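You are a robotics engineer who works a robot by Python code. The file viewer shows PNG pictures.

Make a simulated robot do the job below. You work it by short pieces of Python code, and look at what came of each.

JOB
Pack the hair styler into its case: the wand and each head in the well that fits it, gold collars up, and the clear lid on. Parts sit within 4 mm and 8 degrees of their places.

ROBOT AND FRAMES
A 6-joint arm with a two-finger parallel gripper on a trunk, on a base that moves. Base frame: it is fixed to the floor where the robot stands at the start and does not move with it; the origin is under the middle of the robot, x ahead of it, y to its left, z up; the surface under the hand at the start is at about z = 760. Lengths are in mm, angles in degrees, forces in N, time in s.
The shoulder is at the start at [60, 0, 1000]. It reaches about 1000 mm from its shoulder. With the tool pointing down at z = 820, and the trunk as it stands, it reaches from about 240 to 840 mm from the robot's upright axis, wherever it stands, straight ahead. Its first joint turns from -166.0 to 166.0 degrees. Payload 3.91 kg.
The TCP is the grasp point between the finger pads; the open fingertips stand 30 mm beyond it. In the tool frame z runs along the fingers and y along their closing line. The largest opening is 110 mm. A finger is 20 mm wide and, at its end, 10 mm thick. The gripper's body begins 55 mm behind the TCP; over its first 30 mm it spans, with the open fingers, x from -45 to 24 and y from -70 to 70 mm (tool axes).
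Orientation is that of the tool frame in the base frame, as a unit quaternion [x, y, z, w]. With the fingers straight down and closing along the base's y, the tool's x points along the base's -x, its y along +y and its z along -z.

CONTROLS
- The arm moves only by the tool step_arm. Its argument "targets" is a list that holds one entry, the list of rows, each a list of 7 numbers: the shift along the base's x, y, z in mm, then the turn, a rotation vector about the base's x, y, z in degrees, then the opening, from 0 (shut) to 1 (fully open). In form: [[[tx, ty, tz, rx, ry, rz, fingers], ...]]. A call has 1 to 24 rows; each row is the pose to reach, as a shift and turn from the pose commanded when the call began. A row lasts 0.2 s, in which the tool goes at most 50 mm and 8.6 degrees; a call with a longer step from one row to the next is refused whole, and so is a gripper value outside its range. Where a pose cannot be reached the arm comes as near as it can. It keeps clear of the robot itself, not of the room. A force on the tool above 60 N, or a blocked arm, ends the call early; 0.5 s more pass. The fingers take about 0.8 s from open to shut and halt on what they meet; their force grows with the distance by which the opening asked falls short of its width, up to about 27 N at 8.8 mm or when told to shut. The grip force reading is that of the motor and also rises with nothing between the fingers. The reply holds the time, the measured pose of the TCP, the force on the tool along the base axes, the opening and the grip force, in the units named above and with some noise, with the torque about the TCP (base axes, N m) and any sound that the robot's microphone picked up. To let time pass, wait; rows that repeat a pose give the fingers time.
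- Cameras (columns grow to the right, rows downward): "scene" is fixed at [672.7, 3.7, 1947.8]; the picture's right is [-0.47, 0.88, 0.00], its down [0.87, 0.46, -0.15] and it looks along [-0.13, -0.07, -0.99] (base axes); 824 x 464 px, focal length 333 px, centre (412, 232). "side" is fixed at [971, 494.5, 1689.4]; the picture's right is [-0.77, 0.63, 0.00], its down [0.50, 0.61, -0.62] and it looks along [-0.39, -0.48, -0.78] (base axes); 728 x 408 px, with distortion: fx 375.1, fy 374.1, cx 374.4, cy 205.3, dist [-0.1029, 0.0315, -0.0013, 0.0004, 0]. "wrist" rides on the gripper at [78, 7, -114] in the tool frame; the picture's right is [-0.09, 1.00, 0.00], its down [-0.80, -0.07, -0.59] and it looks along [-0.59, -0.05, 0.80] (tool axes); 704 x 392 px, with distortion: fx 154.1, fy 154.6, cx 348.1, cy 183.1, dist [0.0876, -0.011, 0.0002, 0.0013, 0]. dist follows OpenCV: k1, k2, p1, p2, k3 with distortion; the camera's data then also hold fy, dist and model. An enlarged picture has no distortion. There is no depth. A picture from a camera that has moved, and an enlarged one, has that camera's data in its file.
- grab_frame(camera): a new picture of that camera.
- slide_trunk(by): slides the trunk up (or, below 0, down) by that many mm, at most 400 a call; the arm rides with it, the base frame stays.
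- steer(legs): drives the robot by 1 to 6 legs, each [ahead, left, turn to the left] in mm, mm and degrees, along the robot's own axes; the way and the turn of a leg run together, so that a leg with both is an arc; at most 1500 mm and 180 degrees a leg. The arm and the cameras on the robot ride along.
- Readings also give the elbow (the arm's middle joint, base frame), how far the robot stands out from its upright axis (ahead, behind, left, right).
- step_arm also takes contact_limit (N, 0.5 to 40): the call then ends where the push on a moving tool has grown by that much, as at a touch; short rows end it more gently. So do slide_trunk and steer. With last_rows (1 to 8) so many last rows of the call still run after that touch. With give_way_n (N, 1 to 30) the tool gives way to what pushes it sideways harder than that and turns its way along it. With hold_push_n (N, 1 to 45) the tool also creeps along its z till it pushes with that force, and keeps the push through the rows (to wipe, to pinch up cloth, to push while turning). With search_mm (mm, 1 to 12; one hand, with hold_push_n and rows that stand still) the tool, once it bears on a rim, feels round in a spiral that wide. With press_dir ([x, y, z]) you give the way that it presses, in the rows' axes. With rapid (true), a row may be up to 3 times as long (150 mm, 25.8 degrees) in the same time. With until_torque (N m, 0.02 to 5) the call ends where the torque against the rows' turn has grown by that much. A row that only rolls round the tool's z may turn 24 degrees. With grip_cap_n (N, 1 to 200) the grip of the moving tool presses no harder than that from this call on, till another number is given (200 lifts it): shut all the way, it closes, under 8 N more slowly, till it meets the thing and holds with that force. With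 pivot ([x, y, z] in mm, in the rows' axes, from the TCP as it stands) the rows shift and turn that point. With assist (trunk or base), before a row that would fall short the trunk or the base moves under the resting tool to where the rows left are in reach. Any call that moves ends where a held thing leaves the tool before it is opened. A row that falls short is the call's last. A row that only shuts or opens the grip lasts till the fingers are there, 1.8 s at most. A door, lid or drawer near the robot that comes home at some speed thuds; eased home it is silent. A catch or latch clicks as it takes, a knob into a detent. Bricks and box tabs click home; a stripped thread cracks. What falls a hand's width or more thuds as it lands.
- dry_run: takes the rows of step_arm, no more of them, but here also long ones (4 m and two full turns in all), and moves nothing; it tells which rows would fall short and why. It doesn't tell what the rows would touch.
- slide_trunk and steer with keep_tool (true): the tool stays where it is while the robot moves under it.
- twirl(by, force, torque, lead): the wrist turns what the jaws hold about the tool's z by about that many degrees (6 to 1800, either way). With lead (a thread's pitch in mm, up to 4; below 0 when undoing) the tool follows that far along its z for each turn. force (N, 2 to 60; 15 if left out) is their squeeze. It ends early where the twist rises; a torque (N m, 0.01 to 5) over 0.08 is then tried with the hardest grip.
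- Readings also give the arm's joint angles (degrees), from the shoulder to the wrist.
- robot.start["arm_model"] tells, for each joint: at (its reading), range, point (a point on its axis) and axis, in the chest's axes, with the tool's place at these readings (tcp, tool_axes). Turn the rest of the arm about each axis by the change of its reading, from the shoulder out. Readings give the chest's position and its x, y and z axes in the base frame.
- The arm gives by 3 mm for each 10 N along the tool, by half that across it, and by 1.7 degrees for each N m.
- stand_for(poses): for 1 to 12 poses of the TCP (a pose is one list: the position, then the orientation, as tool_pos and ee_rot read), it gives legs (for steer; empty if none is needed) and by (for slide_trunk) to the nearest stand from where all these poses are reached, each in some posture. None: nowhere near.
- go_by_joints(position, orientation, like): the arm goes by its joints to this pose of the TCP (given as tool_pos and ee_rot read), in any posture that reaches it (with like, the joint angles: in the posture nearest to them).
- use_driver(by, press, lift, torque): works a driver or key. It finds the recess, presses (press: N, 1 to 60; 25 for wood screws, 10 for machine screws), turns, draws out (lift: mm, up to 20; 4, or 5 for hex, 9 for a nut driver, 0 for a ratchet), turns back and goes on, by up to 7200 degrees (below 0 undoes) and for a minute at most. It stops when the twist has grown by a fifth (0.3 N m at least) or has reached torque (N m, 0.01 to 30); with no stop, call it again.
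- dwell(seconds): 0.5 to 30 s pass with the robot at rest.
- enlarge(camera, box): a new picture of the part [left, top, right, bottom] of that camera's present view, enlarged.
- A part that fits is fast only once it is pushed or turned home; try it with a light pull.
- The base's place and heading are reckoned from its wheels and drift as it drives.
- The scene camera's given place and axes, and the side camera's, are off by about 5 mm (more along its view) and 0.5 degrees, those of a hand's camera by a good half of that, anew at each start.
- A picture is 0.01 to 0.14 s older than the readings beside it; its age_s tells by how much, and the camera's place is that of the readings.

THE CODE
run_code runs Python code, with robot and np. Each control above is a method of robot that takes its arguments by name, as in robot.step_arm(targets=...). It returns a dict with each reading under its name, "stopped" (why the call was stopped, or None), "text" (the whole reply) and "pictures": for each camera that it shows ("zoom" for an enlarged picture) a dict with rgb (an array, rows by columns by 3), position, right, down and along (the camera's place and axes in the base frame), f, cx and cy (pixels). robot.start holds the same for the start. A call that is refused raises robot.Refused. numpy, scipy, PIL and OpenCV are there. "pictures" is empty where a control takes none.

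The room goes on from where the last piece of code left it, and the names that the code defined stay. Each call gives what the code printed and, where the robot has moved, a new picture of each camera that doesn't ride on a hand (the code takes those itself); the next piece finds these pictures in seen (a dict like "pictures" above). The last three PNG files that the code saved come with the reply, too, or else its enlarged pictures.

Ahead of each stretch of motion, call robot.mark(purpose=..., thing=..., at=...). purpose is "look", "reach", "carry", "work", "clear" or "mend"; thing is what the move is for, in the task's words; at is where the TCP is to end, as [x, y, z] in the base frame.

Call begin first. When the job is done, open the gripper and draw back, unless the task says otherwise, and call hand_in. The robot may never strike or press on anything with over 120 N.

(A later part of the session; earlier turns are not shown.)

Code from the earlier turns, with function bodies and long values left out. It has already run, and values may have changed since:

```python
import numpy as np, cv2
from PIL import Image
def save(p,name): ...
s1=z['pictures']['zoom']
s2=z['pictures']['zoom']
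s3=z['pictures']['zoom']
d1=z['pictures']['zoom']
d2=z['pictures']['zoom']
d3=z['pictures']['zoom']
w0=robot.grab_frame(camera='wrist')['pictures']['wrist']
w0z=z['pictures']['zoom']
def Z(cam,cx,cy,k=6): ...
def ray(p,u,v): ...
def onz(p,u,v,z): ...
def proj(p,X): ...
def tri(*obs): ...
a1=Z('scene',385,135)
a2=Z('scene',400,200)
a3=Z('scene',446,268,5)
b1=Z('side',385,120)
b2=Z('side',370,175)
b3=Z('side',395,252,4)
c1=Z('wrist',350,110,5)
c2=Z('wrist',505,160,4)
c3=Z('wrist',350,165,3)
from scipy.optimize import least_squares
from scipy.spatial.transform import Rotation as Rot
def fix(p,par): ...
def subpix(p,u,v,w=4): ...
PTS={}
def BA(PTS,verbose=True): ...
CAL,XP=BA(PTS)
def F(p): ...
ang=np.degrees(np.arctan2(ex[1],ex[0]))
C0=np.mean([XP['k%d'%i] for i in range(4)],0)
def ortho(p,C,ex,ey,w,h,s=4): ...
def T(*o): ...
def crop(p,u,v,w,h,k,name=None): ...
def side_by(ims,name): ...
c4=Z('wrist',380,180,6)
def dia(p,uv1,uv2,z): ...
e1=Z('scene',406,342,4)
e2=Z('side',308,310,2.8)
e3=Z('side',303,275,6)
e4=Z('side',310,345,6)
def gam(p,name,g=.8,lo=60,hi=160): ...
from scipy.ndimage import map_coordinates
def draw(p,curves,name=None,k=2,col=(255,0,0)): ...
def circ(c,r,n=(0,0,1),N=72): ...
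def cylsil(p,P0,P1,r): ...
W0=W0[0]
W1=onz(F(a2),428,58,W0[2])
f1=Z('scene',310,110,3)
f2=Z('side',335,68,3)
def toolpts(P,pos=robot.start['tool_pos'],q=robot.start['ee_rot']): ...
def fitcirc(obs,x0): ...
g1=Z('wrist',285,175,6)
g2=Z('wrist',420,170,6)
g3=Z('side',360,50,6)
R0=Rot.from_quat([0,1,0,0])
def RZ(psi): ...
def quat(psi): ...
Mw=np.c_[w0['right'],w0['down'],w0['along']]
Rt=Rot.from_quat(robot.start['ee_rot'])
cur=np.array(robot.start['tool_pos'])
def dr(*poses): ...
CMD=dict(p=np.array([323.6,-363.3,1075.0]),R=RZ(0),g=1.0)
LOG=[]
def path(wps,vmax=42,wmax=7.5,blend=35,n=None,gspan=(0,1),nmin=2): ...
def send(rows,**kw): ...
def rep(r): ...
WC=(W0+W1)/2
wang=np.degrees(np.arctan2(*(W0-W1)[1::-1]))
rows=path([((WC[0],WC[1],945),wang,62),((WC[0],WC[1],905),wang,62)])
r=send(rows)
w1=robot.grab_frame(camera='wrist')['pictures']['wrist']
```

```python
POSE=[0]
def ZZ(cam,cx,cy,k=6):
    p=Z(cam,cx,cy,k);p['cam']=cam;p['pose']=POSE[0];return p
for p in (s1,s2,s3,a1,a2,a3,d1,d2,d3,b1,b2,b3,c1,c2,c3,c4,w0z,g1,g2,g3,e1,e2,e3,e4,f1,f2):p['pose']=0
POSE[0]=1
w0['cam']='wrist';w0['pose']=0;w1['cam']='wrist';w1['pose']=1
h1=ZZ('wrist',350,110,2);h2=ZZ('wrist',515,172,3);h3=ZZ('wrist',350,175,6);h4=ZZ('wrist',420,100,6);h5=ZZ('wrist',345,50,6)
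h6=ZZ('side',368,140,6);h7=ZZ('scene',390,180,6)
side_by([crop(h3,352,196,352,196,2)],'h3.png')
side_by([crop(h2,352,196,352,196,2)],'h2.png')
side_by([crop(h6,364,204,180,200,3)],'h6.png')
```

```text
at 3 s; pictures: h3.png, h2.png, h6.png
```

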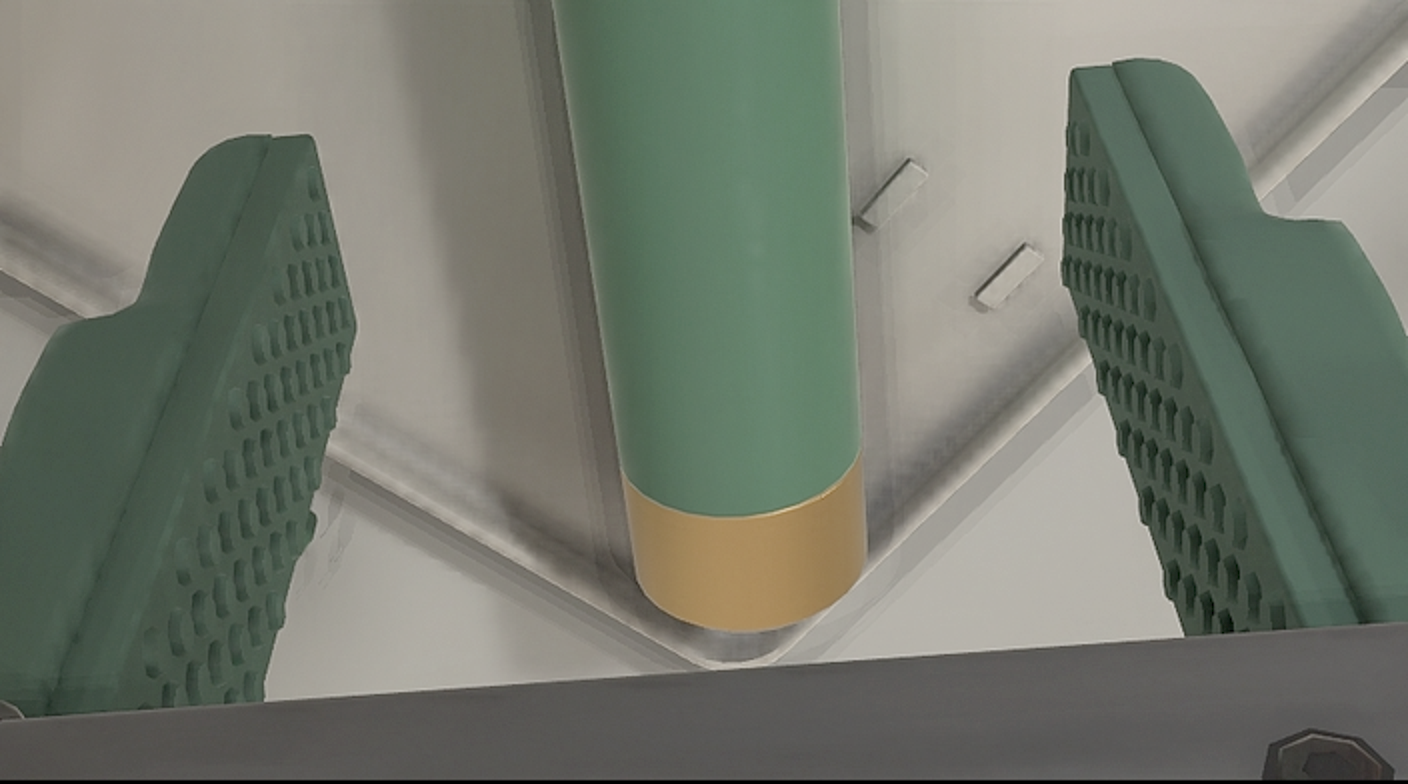

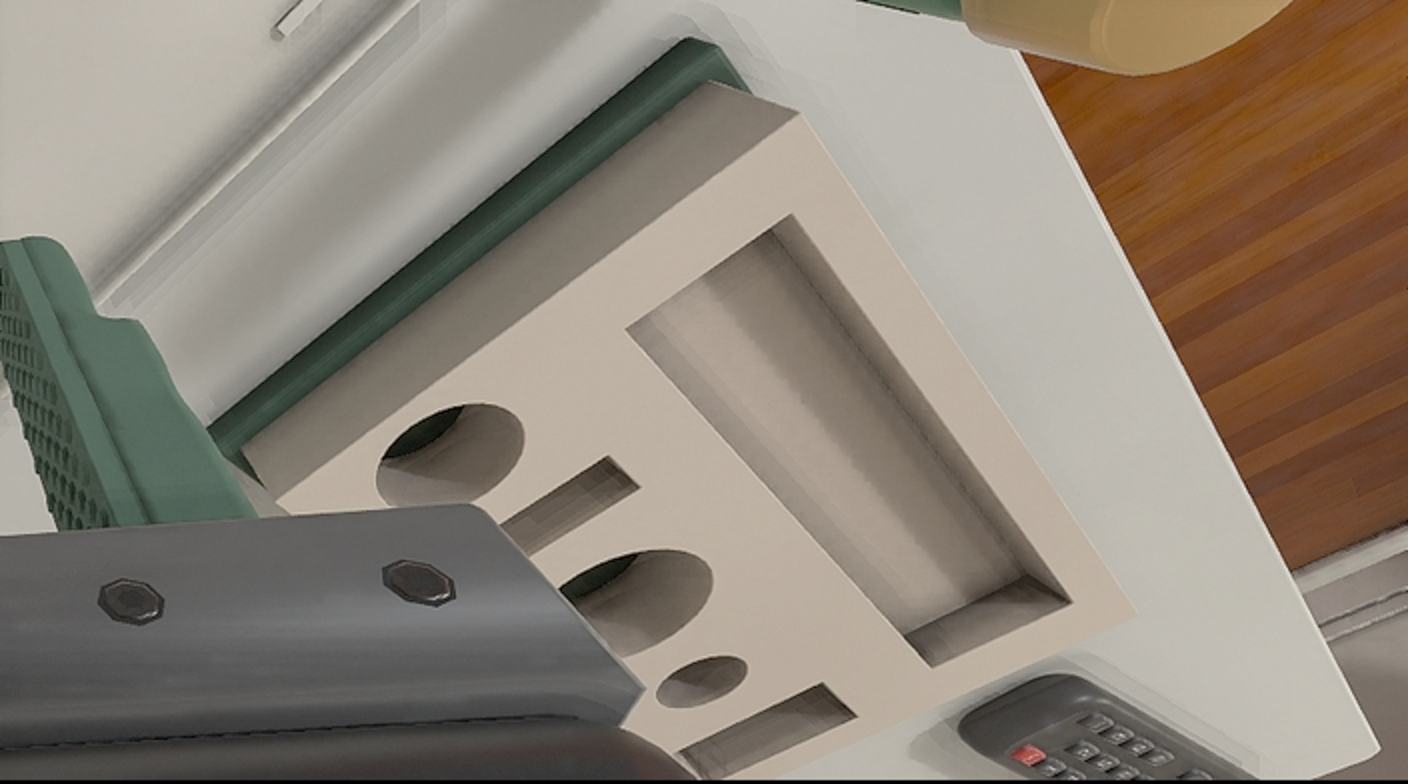

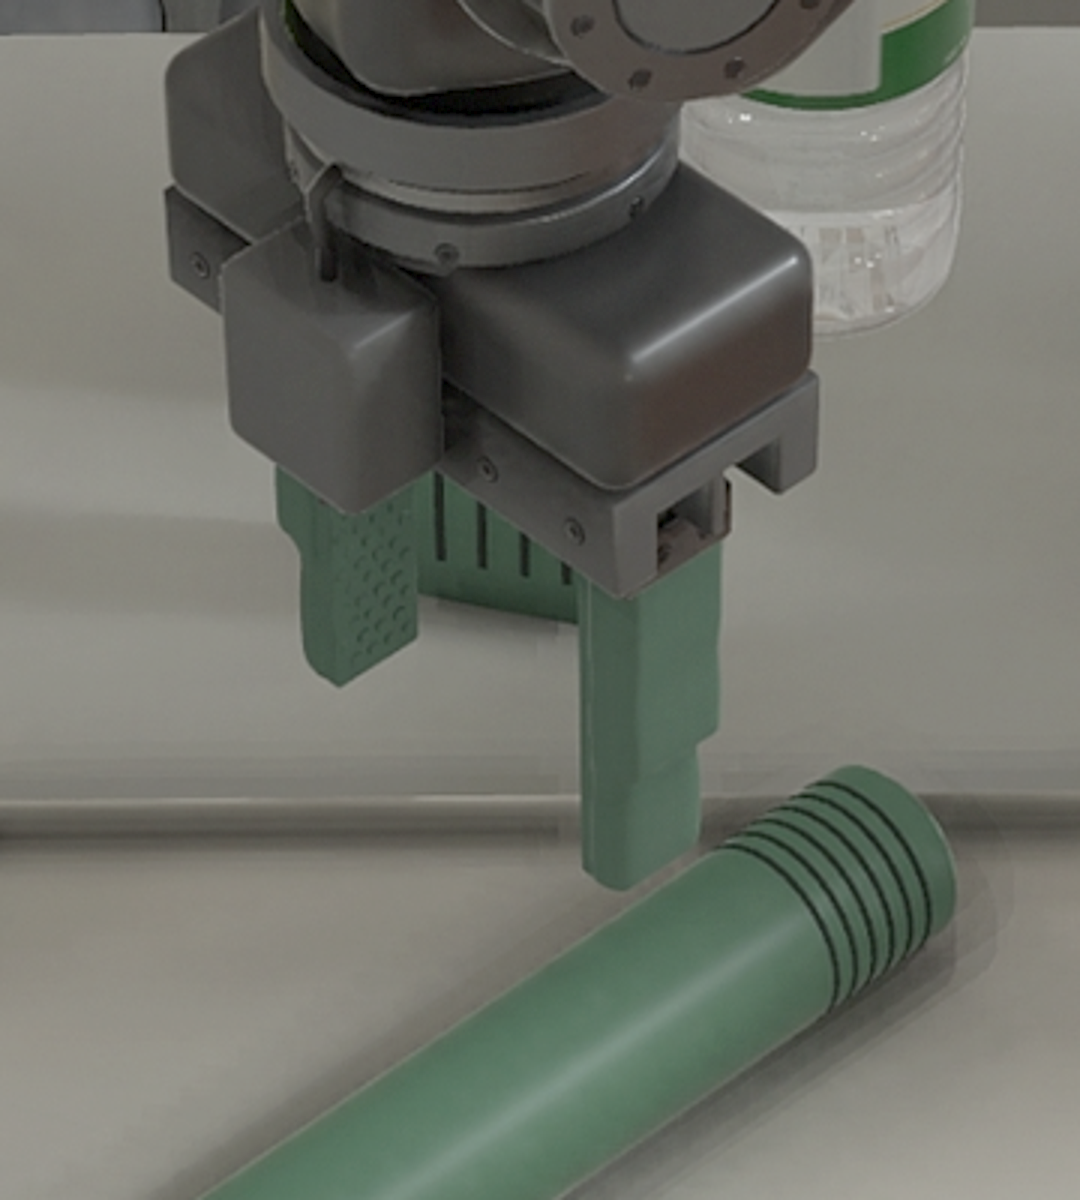

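```python
from scipy.ndimage import gaussian_filter
def orth(M):
    U,_,Vt=np.linalg.svd(M);return U@Vt
def camM(p):return orth(np.c_[p['right'],p['down'],p['along']])
WP={0:w0,1:w1};RD={0:robot.start,1:r}
def nominal():
    global MN,TN
    MN=orth(sum(Rot.from_quat(RD[k]['ee_rot']).inv().as_matrix()@camM(WP[k]) for k in WP))
    tt=np.array([(camM(WP[k])@MN.T).T@(WP[k]['position']-np.array(RD[k]['tool_pos'])) for k in WP]);return tt
print(nominal());TN=np.array([78.,7,-114.3])
PAR={};PRI={}
def addpar(n,v,s,mean=None):
    PAR[n]=np.array(v,float);PRI[n]=(np.array(v if mean is None else mean,float),np.ones(len(v))*np.array(s,float))
addpar('scene',CAL['scene'],[4,4,8,.4,.4,.4],np.zeros(6));addpar('side',CAL['side'],[4,4,8,.4,.4,.4],np.zeros(6));addpar('wrist',CAL['wrist'],[2.5,2.5,4,.3,.3,.3],np.zeros(6))
addpar('tool',np.zeros(6),[.3,.3,.4,.06,.06,.06]);addpar('fing',[10,0,30],[.4,.5,.3])
def addpose(k):addpar('p%d'%k,np.zeros(6),[.4,.4,.4,.05,.05,.05])
addpose(0);addpose(1)
addpar('case',[*C0,ang],50)
addpar('cdim',[135.7,71.7,110.7,40,20,-31.75,-107.6,19.9,-62.8,9.9,28.8,-5.9,26.9,54.1,14,103.9,15.9,25.9],1.)
addpar('wand',[*WC,wang,108.7,18.5],[20,20,20,10,3,1])
def toolpose(k,P=None):
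    P=P or PAR;p=WP[k];Rr=camM(p)@MN.T;t=p['position']-Rr@TN
    d=P.get('p%d'%k,np.zeros(6));t=t+d[:3];Rr=Rot.from_rotvec(np.radians(d[3:])).as_matrix()@Rr
    return t,Rr
def truetool(k,P=None):
    P=P or PAR;t,Rr=toolpose(k,P);e=P['tool'];return t+Rr@e[:3],Rr@Rot.from_rotvec(np.radians(e[3:])).as_matrix()
def F(p,P=None):
    P=P or PAR
    if p['cam']!='wrist':return fix(p,P[p['cam']])
    t,Rr=toolpose(p['pose'],P);q=dict(p);q['position']=t+Rr@TN;q['right'],q['down'],q['along']=(Rr@MN).T
    return fix(q,P['wrist'])
def caseT(uv,P=None,dz=0):
    P=P or PAR;c=P['case'];a=np.radians(c[3]);uv=np.atleast_2d(uv)
    return np.c_[c[0]+uv[:,0]*np.cos(a)-uv[:,1]*np.sin(a),c[1]+uv[:,0]*np.sin(a)+uv[:,1]*np.cos(a),np.full(len(uv),c[2]+dz)]
def casepts(P):
    d=P['cdim'];out=[];nor=[]
    def rect(u,v,a,b,sg,step):
        for (p0,p1,n,l) in(((u-a,v-b),(u+a,v-b),(0,-1),step[0]),((u-a,v+b),(u+a,v+b),(0,1),step[0]),((u-a,v-b),(u-a,v+b),(-1,0),step[1]),((u+a,v-b),(u+a,v+b),(1,0),step[1])):
            t=np.linspace(.15,.85,l)[:,None];out.append(np.array(p0)*(1-t)+t*np.array(p1));nor.append(np.tile(np.array(n)*sg,(l,1)))
    def cir(u,v,r,N):
        t=np.arange(N)*2*np.pi/N;n=np.c_[np.cos(t),np.sin(t)];out.append([u,v]+r*n);nor.append(n)
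    rect(0,0,d[0],d[1],-1,(10,8));rect(0,d[3],d[2],d[4],1,(10,4));cir(d[6],d[5],d[7],16);rect(d[8],d[5],d[9],d[10],1,(3,5));cir(d[11],d[5],d[12],16);cir(d[13],d[5],d[14],12);rect(d[15],d[5],d[16],d[17],1,(4,5))
    return np.vstack(out),np.vstack(nor).astype(float)   # normals point into the top face
def findedge(img,uv,n,w,sign=0):
    s=np.arange(-w,w+.01,.25);t=np.array([-n[1],n[0]])
    pr=np.mean([map_coordinates(img,[uv[1]+s*n[1]+j*t[1]-.5,uv[0]+s*n[0]+j*t[0]-.5],order=1,mode='nearest') for j in(-1.5,-.5,.5,1.5)],0)
    g=gaussian_filter(pr,2.5,order=1,mode='nearest')*4;g=g*sign if sign else np.abs(g)
    i=int(np.argmax(g))
    if i<2 or i>len(s)-3:return None,0
    o=.5*(g[i-1]-g[i+1])/(g[i-1]-2*g[i]+g[i+1]+1e-12)
    return uv+n*(s[i]+o*.25),g[i]
def inimg(p,uv,m=6):
    h,w=p['rgb'].shape[:2];return m<uv[0]<w-m and m<uv[1]<h-m
OBS={}
def edgeobs(name,p,fn,img,w,sign,thr,check=None,sig=.6):
    q=F(p);X,X2,X3=fn(PAR,q,True);uv=proj(q,X);tn=proj(q,X3)-uv;tn/=np.linalg.norm(tn,axis=1)[:,None];nn=np.c_[-tn[:,1],tn[:,0]]
    nn*=np.sign(np.sum(nn*(proj(q,X2)-uv),1))[:,None];I=[];E=[]
    for i in range(len(X)):
        if not inimg(p,uv[i]) or (X[i]-q['position'])@q['along']<10:continue
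        e,g=findedge(img,uv[i],nn[i],w,sign)
        if e is None or g<thr:continue
        if check and not check(p['rgb'],e,nn[i]):continue
        I.append(i);E.append(e)
    I=np.array(I,int);E=np.array(E).reshape(-1,2);N=nn[I];sg=sig*max(1,np.sqrt(len(I)/30))
    OBS[name]=(p,lambda P,q:np.sum((proj(q,fn(P,q,False)[I])-E)*N,1)/sg if len(I) else np.zeros(0),sg,E)
    return len(I)
def col(rgb,e):
    return rgb[int(np.clip(e[1],0,rgb.shape[0]-1)),int(np.clip(e[0],0,rgb.shape[1]-1))].astype(float)
def beige(rgb,e,n):
    c=col(rgb,e+3*n);o=col(rgb,e-3*n)
    return c[0]>95 and 1.04<c[0]/c[1]<1.22 and 1.1<c[0]/c[2]<1.45 and not(o[2]>=o[0] and o[0]>35)
def casefn(P,q,full):
    uv,n=casepts(P)
    if not full:return caseT(uv,P)
    return caseT(uv,P),caseT(uv+.3*n,P),caseT(uv+.3*np.c_[-n[:,1],n[:,0]],P)
def caseobs(name,p,w=5):return edgeobs(name,p,casefn,p['rgb'].astype(float).mean(2),w,1,5,beige)
def wandax(P):
    x=P['wand'];a=np.array([np.cos(np.radians(x[3])),np.sin(np.radians(x[3])),0]);return x[:3]-a*x[4],x[:3]+a*x[4],x[5]
def cylfn(axfn,ts=np.linspace(.2,.85,10)):
    def fn(P,q,full):
        A,B,rr=axfn(P);L=cylsil(q,A,B,rr);t=ts[:,None];X=np.vstack([l[0]*(1-t)+l[1]*t for l in L])
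        if not full:return X
        Cc=np.vstack([A*(1-t)+B*t]*2);return X,X+(Cc-X)*.02,X+(B-A)*.002
    return fn
def green(p):
    c=p['rgb'].astype(float);return c[...,1]-.5*(c[...,0]+c[...,2])-.5*(c[...,0]-c[...,2])
def ptobs(name,p,fn,uv,sig=.8):OBS[name]=(p,lambda P,q:(proj(q,fn(P))[0]-uv)/sig,sig,np.array([uv]))
def freept(n,obs,sig=1.):
    if n not in PAR:addpar(n,tri(*[(F(p),u,v) for p,u,v in obs])[0],100)
    for p,u,v in obs:ptobs('%s_%s%d'%(n,p['cam'],p['pose']),p,lambda P,n=n:P[n],np.array([u,v]),sig)
def tipobs(p,sx,sy,uv,gap,sig=1.):
    def fn(P):
        t,Rr=truetool(p['pose'],P);f=P['fing'];return t+Rr@[sx*f[0],sy*(gap/2+f[1]),f[2]]
    ptobs('tip%d%d_%s%d'%(sx,sy,p['cam'],p['pose']),p,fn,np.array(uv,float),sig)
def solve(free=None,show=None,only=None):
    names=free or list(PAR);idx=np.cumsum([0]+[len(PAR[n]) for n in names]);O={k:v for k,v in OBS.items() if only is None or only(k)}
    def unp(x):
        P=dict(PAR);P.update({n:x[idx[i]:idx[i+1]] for i,n in enumerate(names)});return P
    def res(x):
        P=unp(x);ca={};out=[]
        for k,(p,fn,_,_) in O.items():
            if id(p) not in ca:ca[id(p)]=F(p,P)
            out.append(fn(P,ca[id(p)]))
        e=np.concatenate(out);e=np.sign(e)*np.sqrt(2*np.log1p(e*e/2))
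        return np.concatenate([e]+[(P[n]-PRI[n][0])/PRI[n][1] for n in names])
    s=least_squares(res,np.concatenate([PAR[n] for n in names]),max_nfev=12,diff_step=None)
    PAR.update({n:v.copy() for n,v in unp(s.x).items()});sd=np.sqrt(np.diag(np.linalg.inv(s.jac.T@s.jac)))
    for i,n in enumerate(names):
        if show is None or n in show:print(n,np.round(PAR[n],2).tolist(),'+-',np.round(sd[idx[i]:idx[i+1]],2).tolist())
def resid(f=lambda k:True):
    print('; '.join('%s n%d %.2f'%(k,len(e),np.sqrt(np.mean(e**2))) for k,(p,fn,sg,_) in OBS.items() if f(k) for e in[fn(PAR,F(p))*sg] if len(e)))
for n in ['hA','hB','hC','hD','hE','t1','t2','t3','t4','rem']:freept(n,PTS[n],1.2)
freept('t3',[(h3,446,97)],1.5);freept('t4',[(h3,505,139)],1.5);freept('rem',[(h2,513.5,378)],1.2)
tipobs(g1,1,-1,(392.7,78.7),110);tipobs(g1,-1,-1,(424,175.3),110);tipobs(g2,1,1,(281,51),110);tipobs(g2,-1,1,(268,156.7),110)
tipobs(g3,-1,-1,(290,262.3),110);tipobs(g3,1,-1,(317,251),110);tipobs(g3,-1,1,(414,349),110);tipobs(a1,-1,1,(320.5,178),110)
tipobs(h3,1,-1,(156,67),61.9);tipobs(h3,-1,-1,(178,166),61.9);tipobs(h3,1,1,(535.5,34.5),61.9)
tipobs(h6,-1,-1,(184+339/3,4+688/3),61.9);tipobs(h6,1,-1,(184+418/3,4+639/3),61.9);tipobs(h6,-1,1,(184+583/3,4+870/3),61.9)
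import time;t0=time.time()
for it,w in enumerate((9,3)):
    for n,p in(('a3',a3),('b3',b3),('c2',c2),('h2',h2)):caseobs('case_'+n,p,w if p is h2 else 3)
    for n,p in(('a2',a2),('b2',b2),('h1',h1)):edgeobs('wand_'+n,p,cylfn(wandax),green(p),w if p is h1 else 3,1,1.5,sig=.8)
    solve(show=None if it else [])
resid();print(time.time()-t0)
```

```text
[[  78.5    6.6 -115.8]
 [  77.8    7.  -114.6]]
scene [-1.06, 0.86, -8.83, -0.0, 0.59, -0.25] +- [2.43, 2.72, 2.04, 0.14, 0.12, 0.09]
side [0.45, 1.42, 2.44, -0.11, 0.21, -0.19] +- [2.33, 2.35, 2.53, 0.12, 0.12, 0.09]
wrist [-1.56, 1.45, 1.39, -0.12, -0.02, 0.13] +- [0.39, 0.47, 0.66, 0.09, 0.08, 0.07]
tool [0.04, 0.02, 0.02, -0.01, -0.0, -0.02] +- [0.3, 0.3, 0.4, 0.06, 0.06, 0.06]
fing [9.83, 0.93, 30.01] +- [0.08, 0.15, 0.3]
p0 [-0.03, 0.31, -0.01, 0.01, -0.01, -0.02] +- [0.35, 0.35, 0.35, 0.04, 0.05, 0.04]
p1 [0.02, -0.31, 0.0, 0.0, 0.01, 0.02] +- [0.35, 0.35, 0.35, 0.04, 0.05, 0.04]
case [569.12, 95.32, 800.06, 51.74] +- [0.82, 0.86, 0.78, 0.09]
cdim [135.92, 71.91, 110.99, 40.12, 20.07, -31.73, -107.95, 19.96, -62.99, 9.99, 28.9, -6.01, 26.91, 53.98, 13.94, 103.96, 15.97, 25.89] +- [0.29, 0.17, 0.28, 0.15, 0.09, 0.14, 0.29, 0.12, 0.25, 0.18, 0.19, 0.23, 0.14, 0.26, 0.14, 0.29, 0.18, 0.17]
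wand [436.43, -195.35, 783.98, 4.61, 108.72, 18.55] +- [19.92, 1.69, 0.87, 0.13, 3.0, 0.08]
hA [300.31, -401.15, 868.45] +- [0.62, 0.66, 1.14]
hB [330.83, -336.35, 868.28] +- [0.6, 0.6, 1.01]
hC [177.36, -239.78, 868.45] +- [1.35, 1.1, 1.88]
hD [551.61, -288.84, 869.81] +- [0.86, 1.08, 1.65]
hE [387.22, 10.26, 868.97] +- [0.79, 0.81, 0.99]
t1 [397.54, -90.32, 765.17] +- [0.78, 0.76, 1.15]
t2 [412.51, -71.46, 765.16] +- [0.81, 0.79, 1.18]
t3 [491.78, -164.56, 765.24] +- [0.69, 0.64, 1.07]
t4 [506.65, -145.52, 766.03] +- [0.71, 0.66, 1.05]
rem [704.15, 312.04, 778.09] +- [1.34, 1.46, 1.15]
hA_scene0 n2 0.11; hA_side0 n2 0.46; hA_wrist0 n2 0.18; hB_scene0 n2 0.25; hB_side0 n2 0.72; hB_wrist0 n2 0.19; hC_scene0 n2 0.14; hC_side0 n2 0.15; hD_scene0 n2 0.16; hD_side0 n2 0.15; hE_scene0 n2 0.80; hE_side0 n2 0.89; hE_wrist0 n2 1.16; t1_scene0 n2 0.44; t1_side0 n2 0.91; t1_wrist0 n2 0.49; t2_scene0 n2 0.90; t2_side0 n2 0.87; t2_wrist0 n2 0.61; t3_scene0 n2 0.46; t3_side0 n2 0.45; t4_scene0 n2 0.37; t4_side0 n2 0.28; rem_scene0 n2 0.57; rem_side0 n2 0.44; rem_wrist0 n2 0.87; t3_wrist1 n2 0.12; t4_wrist1 n2 0.44; rem_wrist1 n2 0.50; tip1-1_wrist0 n2 0.41; tip-1-1_wrist0 n2 0.32; tip11_wrist0 n2 0.49; tip-11_wrist0 n2 0.63; tip-1-1_side0 n2 0.59; tip1-1_side0 n2 0.32; tip-11_side0 n2 0.45; tip-11_scene0 n2 0.36; tip1-1_wrist1 n2 0.21; tip-1-1_wrist1 n2 0.60; tip11_wrist1 n2 0.23; tip-1-1_side1 n2 0.26; tip1-1_side1 n2 0.91; tip-11_side1 n2 0.24; case_a3 n141 0.26; case_b3 n142 0.14; case_c2 n130 0.21; case_h2 n103 0.26; wand_a2 n20 0.25; wand_b2 n20 0.34; wand_h1 n20 0.13
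34.7860324382782
at 3 s; pictures: none, as the robot has not moved
```

```python
addpar('wfil',[2.5],1.5)
def endfn(axfn,end,q0,rfn=lambda P:P['wfil'][0],P0=None):
    def geo(P,q,ph):
        A,B,rr=axfn(P);ax=(B-A)/np.linalg.norm(B-A)*end;c=B if end>0 else A;rf=rfn(P)
        a=np.cross(ax,[0,0,1.]) if abs(ax[2])<.9 else np.cross(ax,[0,1.,0]);a/=np.linalg.norm(a);b=np.cross(ax,a);rad=np.cos(ph)[:,None]*a+np.sin(ph)[:,None]*b
        v=c+rad*(rr-1)-q['position'];th=np.arctan(-np.sum(rad*v,1)/(v@ax))
        X=c+rad*(rr-rf+rf*np.cos(th))[:,None]+ax*(-rf+rf*np.sin(th))[:,None];return X,th,rad*np.cos(th)[:,None]+ax*np.sin(th)[:,None]
    ph=np.arange(36)*np.pi/18;_,th,_=geo(PAR,q0,ph);ph=ph[th>.65*th.max()]
    def fn(P,q,full):
        X,th,n=geo(P,q,ph)
        if not full:return X
        return X,X-.3*n,geo(P,q,ph+.01)[0]
    return fn
def sat(p):
    c=p['rgb'].astype(float);return 100*(c.max(2)-c.min(2))/(c.max(2)+10)
for w in(7,3):
    for n,p,e in(('a2',a2,1),('a2',a2,-1),('b2',b2,1),('b2',b2,-1),('h6',h6,-1),('h5',h5,-1),('h3',h3,1),('c1',c1,-1),('c4',c4,1)):
        edgeobs('wend_%s%d'%(n,e),p,endfn(wandax,e,F(p)),sat(p),w,1,2,sig=1.2)
    solve(['wand','wfil'],only=lambda k:k.startswith(('wand','wend')))
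resid(lambda k:k.startswith('wend'))
def showobs(keys,name,k=3,w=90):
    ims=[]
    for key in keys:
        p,fn,sg,E=OBS[key]
        if not len(E):continue
        u,v=E.mean(0).astype(int);im=np.array(crop(p,u,v,w,w,k))
        for e in E:cv2.circle(im,tuple(np.round(((e-[u-w,v-w])*k-.5)).astype(int).tolist()),2,(255,0,0),-1)
        ims.append(Image.fromarray(im))
    side_by(ims,name)
showobs([k for k in OBS if k.startswith('wend')][:4],'o1.png',3,60);showobs([k for k in OBS if k.startswith('wend')][4:],'o2.png',2,85)
```

```text
wand [440.05, -195.18, 783.66, 4.61, 108.39, 18.57] +- [0.1, 0.08, 0.17, 0.08, 0.29, 0.07]
wfil [2.55] +- [0.67]
wand [440.29, -195.13, 783.74, 4.61, 108.19, 18.56] +- [0.09, 0.08, 0.17, 0.08, 0.3, 0.07]
wfil [1.98] +- [0.68]
wend_a21 n17 1.57; wend_a2-1 n14 0.94; wend_b21 n14 1.01; wend_b2-1 n12 0.22; wend_h6-1 n12 0.65; wend_h31 n10 0.48; wend_c1-1 n2 1.97; wend_c41 n10 0.48
at 3 s; pictures: o1.png, o2.png
```

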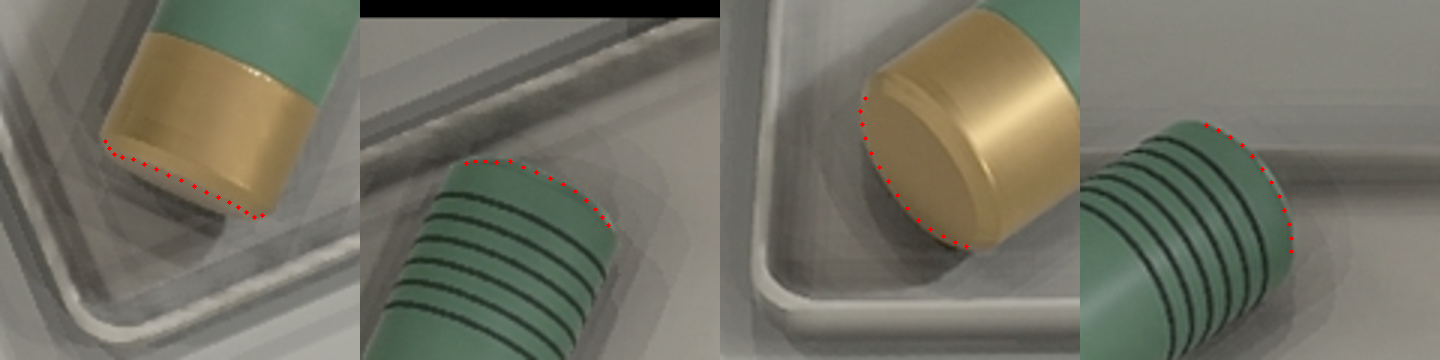

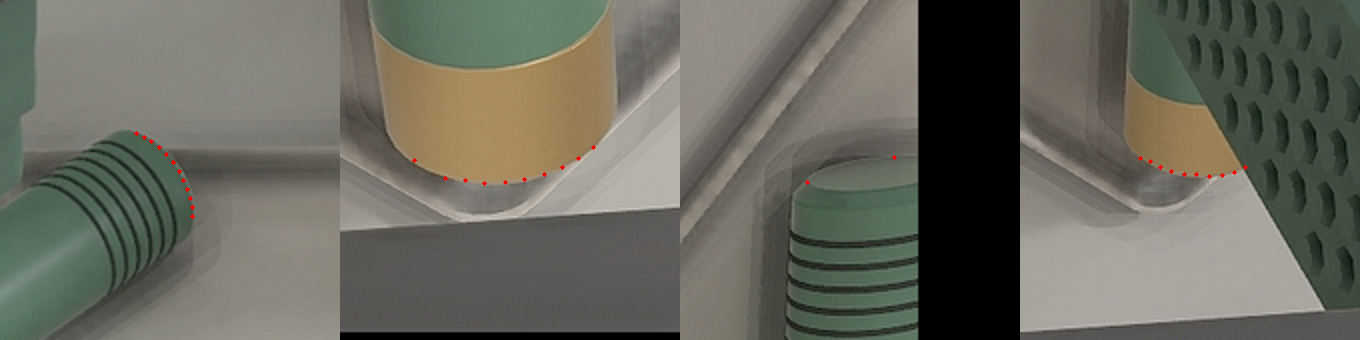

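```python
d=PAR['cdim']
for dz in(-12,-13,-14,-15,-16):print(dz,proj(F(h2),caseT([d[2],d[3]+d[4]],dz=dz))[0],'obs (514,287)',proj(F(c2),caseT([d[2],d[3]+d[4]],dz=dz))[0])
for dz in(-26,-28,-30):print(dz,proj(F(h2),caseT([-d[0],d[1]],dz=dz))[0],'obs (354,40.5)')
print(truetool(1)[0],CMD['p'],np.degrees((Rot.from_matrix(truetool(1)[1])*CMD['R'].inv()).as_rotvec()).round(2).tolist())
print(truetool(0)[0],np.degrees((Rot.from_matrix(truetool(0)[1])*RZ(0).inv()).as_rotvec()).round(2).tolist())
```

```text
-12 [517.9 288.9] obs (514,287) [545.7 277.5]
-13 [516.3 287.9] obs (514,287) [544.4 276.8]
-14 [514.8 286.9] obs (514,287) [543.2 276. ]
-15 [513.2 285.9] obs (514,287) [541.9 275.3]
-16 [511.7 284.9] obs (514,287) [540.7 274.6]
-26 [356.8  39.9] obs (354,40.5)
-28 [353.7  38.9] obs (354,40.5)
-30 [350.7  37.8] obs (354,40.5)
[ 435.4 -194.9  905.4] [ 436.5 -195.6  905. ] [0.19, 0.14, -0.19]
[ 323.2 -363.3 1074.9] [0.06, -0.02, -0.07]
at 3 s; pictures: none, as the robot has not moved
```

```python
def newpose(r=None):
    k=POSE[0]=POSE[0]+1;p=robot.grab_frame(camera='wrist')['pictures']['wrist'];p['cam']='wrist';p['pose']=k;WP[k]=p;RD[k]=r or last;addpose(k)
    t,Rr=truetool(k);print('pose',k,t,'minus cmd',t-CMD['p'],'rot',np.degrees((Rot.from_matrix(Rr)*CMD['R'].inv()).as_rotvec()).round(2).tolist());return p
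def grip(mm,n=1):
    return send([[0,0,0,0,0,0,mm/110.]]*n)
off=np.array([-1.0,.6,.4])
tgt=np.array([439.6,-195.2,809.7])-off
rows=path([((tgt[0],tgt[1],860),4.7,58),(tgt,4.7,56)],vmax=28)
rows=np.vstack([rows,np.r_[rows[-1,:6],0]])
r=send(rows);rep(r)
w2=newpose();save(w2,'w2.png')
i1=ZZ('side',368,168,6);save(i1,'i1.png')
```

```text
t 5.7 pos [440.5, -195.9, 807.9] cmd [ 440.6 -195.8  809.3] rot err [0.11, 0.0, -0.23] F [-1.3, -1.3, 0.7] T [-0.03, 0.06, -0.05] gap 37.2 grip 26.6 stopped None
pose 2 [ 439.9 -195.4  810. ] minus cmd [-0.7  0.4  0.7] rot [-0.06, -0.1, -0.23]
at 6 s; pictures: scene, side, w2.png, i1.png
```

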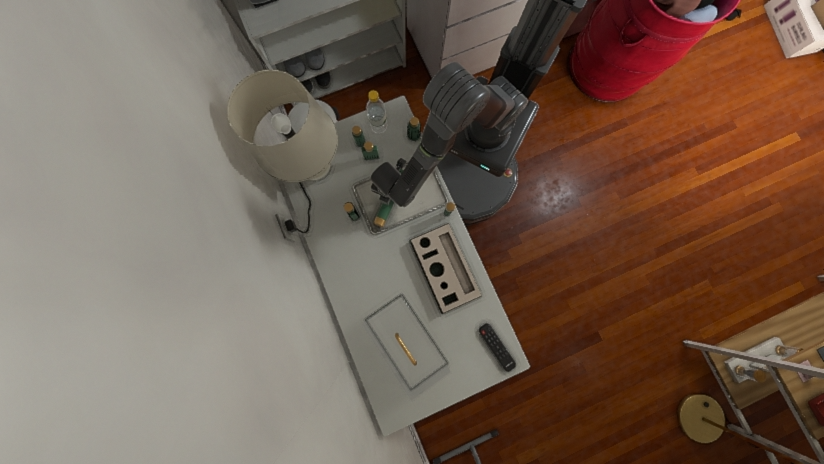

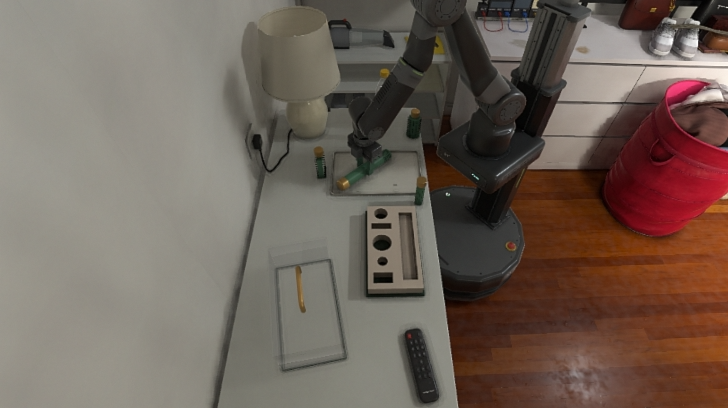

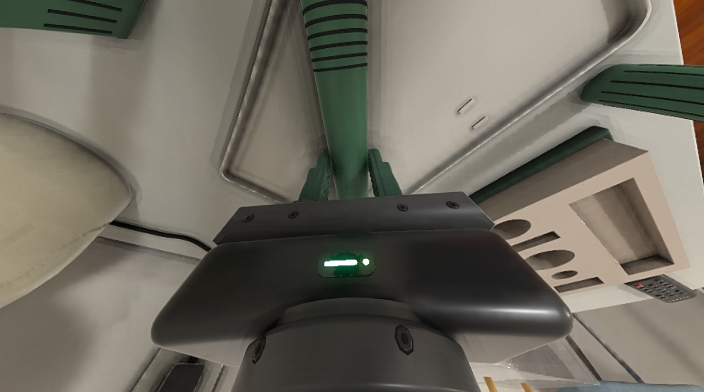

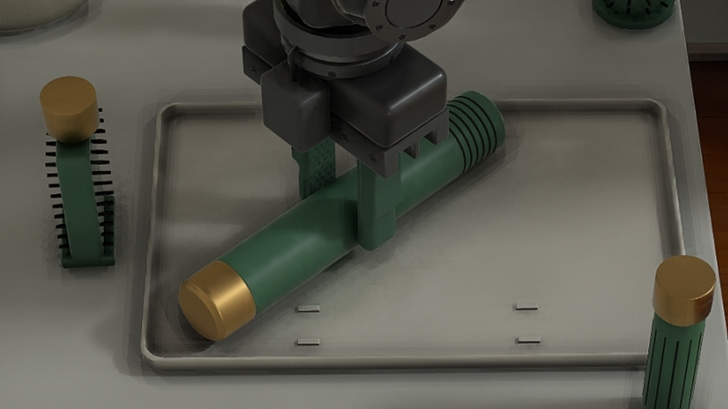

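```python
i2=ZZ('wrist',345,50,4);i3=ZZ('wrist',590,205,2.6)
caseobs('case_i3',i3,8)
slot=caseT([0,PAR['cdim'][3]])[0];ca=PAR['case'][3]
robot.mark(purpose='carry',thing='wand',at=[float(slot[0]),float(slot[1]),831.])
p0=CMD['p'].copy();tg=slot[:2]-off[:2]
rows=path([((p0[0],p0[1],920),4.7),((*tg,920),ca+.2),((*tg,855),ca+.2)],vmax=38,blend=[70,55])
r=send(rows);rep(r)
w3=newpose();save(w3,'w3.png')
j1=ZZ('side',408,240,4);j2=ZZ('scene',455,260,5);save(j1,'j1.png');save(j2,'j2.png')
```

```text
Traceback (most recent call last):
  File "code22", line 2, in <module>
    i2=ZZ('wrist',345,50,4);i3=ZZ('wrist',590,205,2.6)
                               ~~^^^^^^^^^^^^^^^^^^^^^
  File "code17", line 4, in ZZ
    p=Z(cam,cx,cy,k);p['cam']=cam;p['pose']=POSE[0];return p
  File "code4", line 5, in Z
    return robot.enlarge(camera=cam,box=[cx-w,cy-h,cx+w,cy+h])['pictures']['zoom']
           ~~~~~~~~~~~~~^^^^^^^^^^^^^^^^^^^^^^^^^^^^^^^^^^^^^^
Refused: 725.3846153846154 is not a number from 0 to 704
at 6 s; pictures: 048_zoom.png
```

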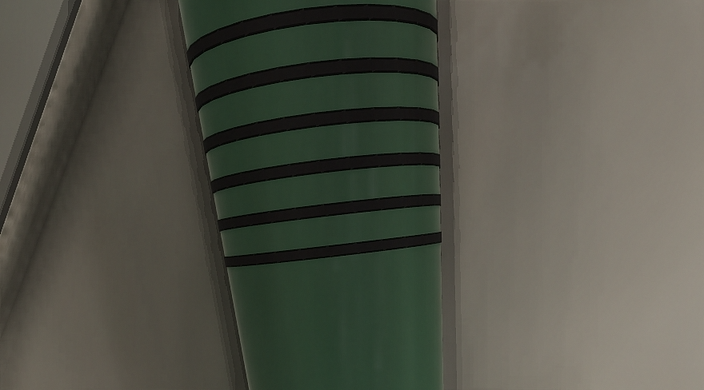

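```python
def Z(cam,cx,cy,k=6):
    W,H={'scene':(824,464),'side':(728,408),'wrist':(704,392)}[cam]
    w=W/k/2;h=H/k/2;cx=float(np.clip(cx,w+.01,W-w-.01));cy=float(np.clip(cy,h+.01,H-h-.01))
    return robot.enlarge(camera=cam,box=[cx-w,cy-h,cx+w,cy+h])['pictures']['zoom']
i3=ZZ('wrist',590,205,3)
print(caseobs('case_i3',i3,8));resid(lambda k:k=='case_i3')
slot=caseT([0,PAR['cdim'][3]])[0];ca=PAR['case'][3]
robot.mark(purpose='carry',thing='wand',at=[float(slot[0]),float(slot[1]),831.])
p0=CMD['p'].copy();tg=slot[:2]-off[:2]
rows=path([((p0[0],p0[1],920),4.7),((*tg,920),ca+.2),((*tg,855),ca+.2)],vmax=38,blend=[70,55])
r=send(rows);rep(r)
w3=newpose();save(w3,'w3.png')
j1=ZZ('side',408,240,4);j2=ZZ('scene',455,260,5);save(j1,'j1.png');save(j2,'j2.png')
```

```text
71
case_i3 n71 1.15
t 9.8 pos [538.5, 120.8, 854.1] cmd [538.6 119.6 855. ] rot err [-0.1, 0.21, -0.09] F [0.9, 0.3, -3.8] T [0.0, 0.0, -0.01] gap 37.2 grip 26.6 stopped None
pose 3 [537.4 121.  855.1] minus cmd [-1.2  1.5  0.1] rot [-0.14, 0.05, -0.15]
at 10 s; pictures: scene, side, w3.png, j1.png, j2.png
```

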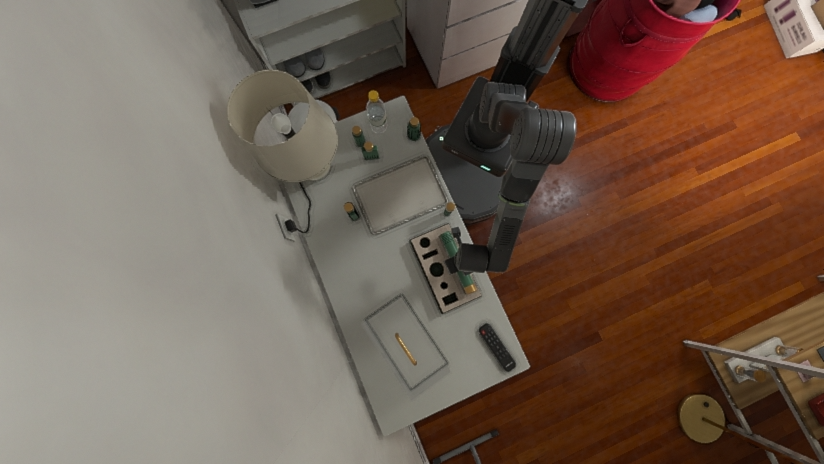

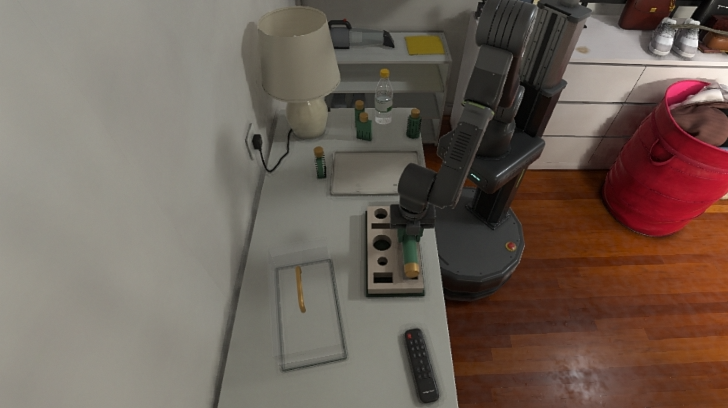

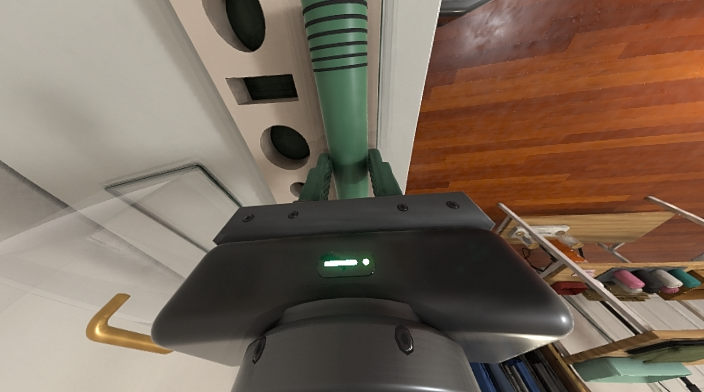

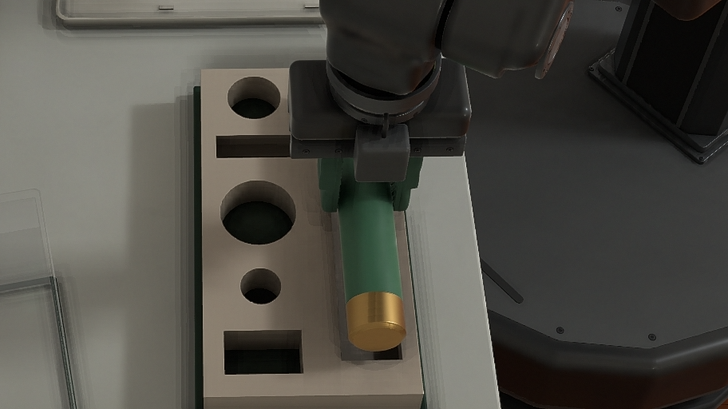

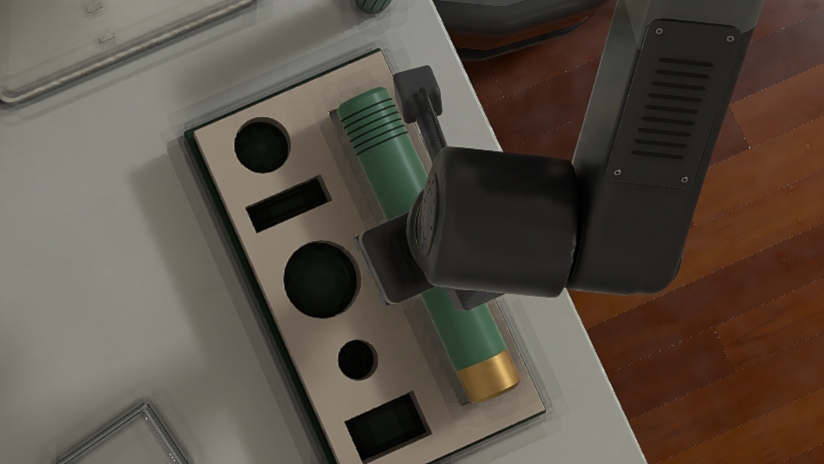

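```python
j3=ZZ('wrist',290,100,2);j4=ZZ('wrist',345,50,4);j5=ZZ('side',410,262,6)
print('slip',cv2.phaseCorrelate(cv2.cvtColor(i2['rgb'][10:280,240:430],cv2.COLOR_RGB2GRAY).astype(np.float32),cv2.cvtColor(j4['rgb'][10:280,240:430],cv2.COLOR_RGB2GRAY).astype(np.float32)))
for w in(8,3):
    print(caseobs('case_j3',j3,w),caseobs('case_i3',i3,4))
    solve(['p3','p2'],only=lambda k:k in('case_j3','case_i3'))
resid(lambda k:k in('case_j3','case_i3'))
t3,R3=truetool(3)
addpar('wand2',[*(t3+[0,0,-26.3]),ca,0],[10,10,10,3,3])
def wandax2(P):
    x=P['wand2'];a=np.array([np.cos(np.radians(x[3])),np.sin(np.radians(x[3])),np.radians(x[4])]);return x[:3]-a*108.9,x[:3]+a*108.9,18.55
def lum(p):return p['rgb'].astype(float).mean(2)
for w in(6,3):
    edgeobs('w2_j2',j2,cylfn(wandax2,np.r_[np.linspace(.14,.25,5),np.linspace(.75,.85,5)]),green(j2),w,1,1.5,sig=.8)
    edgeobs('w2_j5',j5,cylfn(wandax2,np.linspace(.65,.85,8)),green(j5),w,1,1.5,sig=.8)
    edgeobs('w2_j3',j3,cylfn(wandax2,np.linspace(.2,.4,8)),green(j3),w,1,1.5,sig=.8)
    edgeobs('w2e_j5',j5,endfn(wandax2,1,F(j5)),sat(j5),w,1,2,sig=1.2)
    edgeobs('w2e_j2',j2,endfn(wandax2,-1,F(j2)),lum(j2),w,-1,2,sig=1.2)
    edgeobs('w2e_j2b',j2,endfn(wandax2,1,F(j2)),sat(j2),w,1,2,sig=1.2)
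    solve(['wand2'],only=lambda k:k.startswith('w2'))
resid(lambda k:k.startswith('w2'))
def tocase(X):
    c=PAR['case'];a=np.radians(c[3]);d=np.array(X)-c[:3];return np.array([d[0]*np.cos(a)+d[1]*np.sin(a),-d[0]*np.sin(a)+d[1]*np.cos(a),d[2]])
print('wand in case',tocase(PAR['wand2'][:3]),'tool in case',tocase(truetool(3)[0]))
A,B,_=wandax2(PAR)
for p,n in((j5,'o1.png'),(j2,'o2.png')):draw(F(p),cylsil(F(p),A,B,18.5)+[circ(A,18.5,B-A),circ(B,18.5,B-A)],n)
```

```text
slip ((0.0533704823744614, 0.04430619793021151), 0.7974044805691566)
48 71
p3 [-0.19, -0.06, -0.89, 0.01, 0.02, 0.02] +- [0.13, 0.1, 0.19, 0.05, 0.05, 0.04]
p2 [0.31, 0.19, 0.08, 0.04, -0.02, -0.03] +- [0.22, 0.26, 0.22, 0.04, 0.04, 0.03]
47 71
p3 [-0.18, -0.06, -0.9, 0.01, 0.02, 0.02] +- [0.13, 0.1, 0.19, 0.05, 0.05, 0.04]
p2 [0.32, 0.21, 0.08, 0.04, -0.02, -0.03] +- [0.22, 0.26, 0.22, 0.04, 0.04, 0.03]
case_i3 n71 0.41; case_j3 n47 0.31
wand2 [537.09, 121.07, 828.56, 52.15, -1.62] +- [0.12, 0.12, 0.35, 0.07, 0.33]
wand2 [537.13, 121.1, 828.62, 52.14, -1.56] +- [0.12, 0.13, 0.35, 0.07, 0.33]
w2_j2 n20 0.23; w2_j5 n16 0.53; w2_j3 n16 0.20; w2e_j5 n13 1.35; w2e_j2 n17 1.05; w2e_j2b n15 0.67
wand in case [ 0.4 41.1 28.6] tool in case [ 0.4 40.9 54.1]
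at 10 s; pictures: o1.png, o2.png
```

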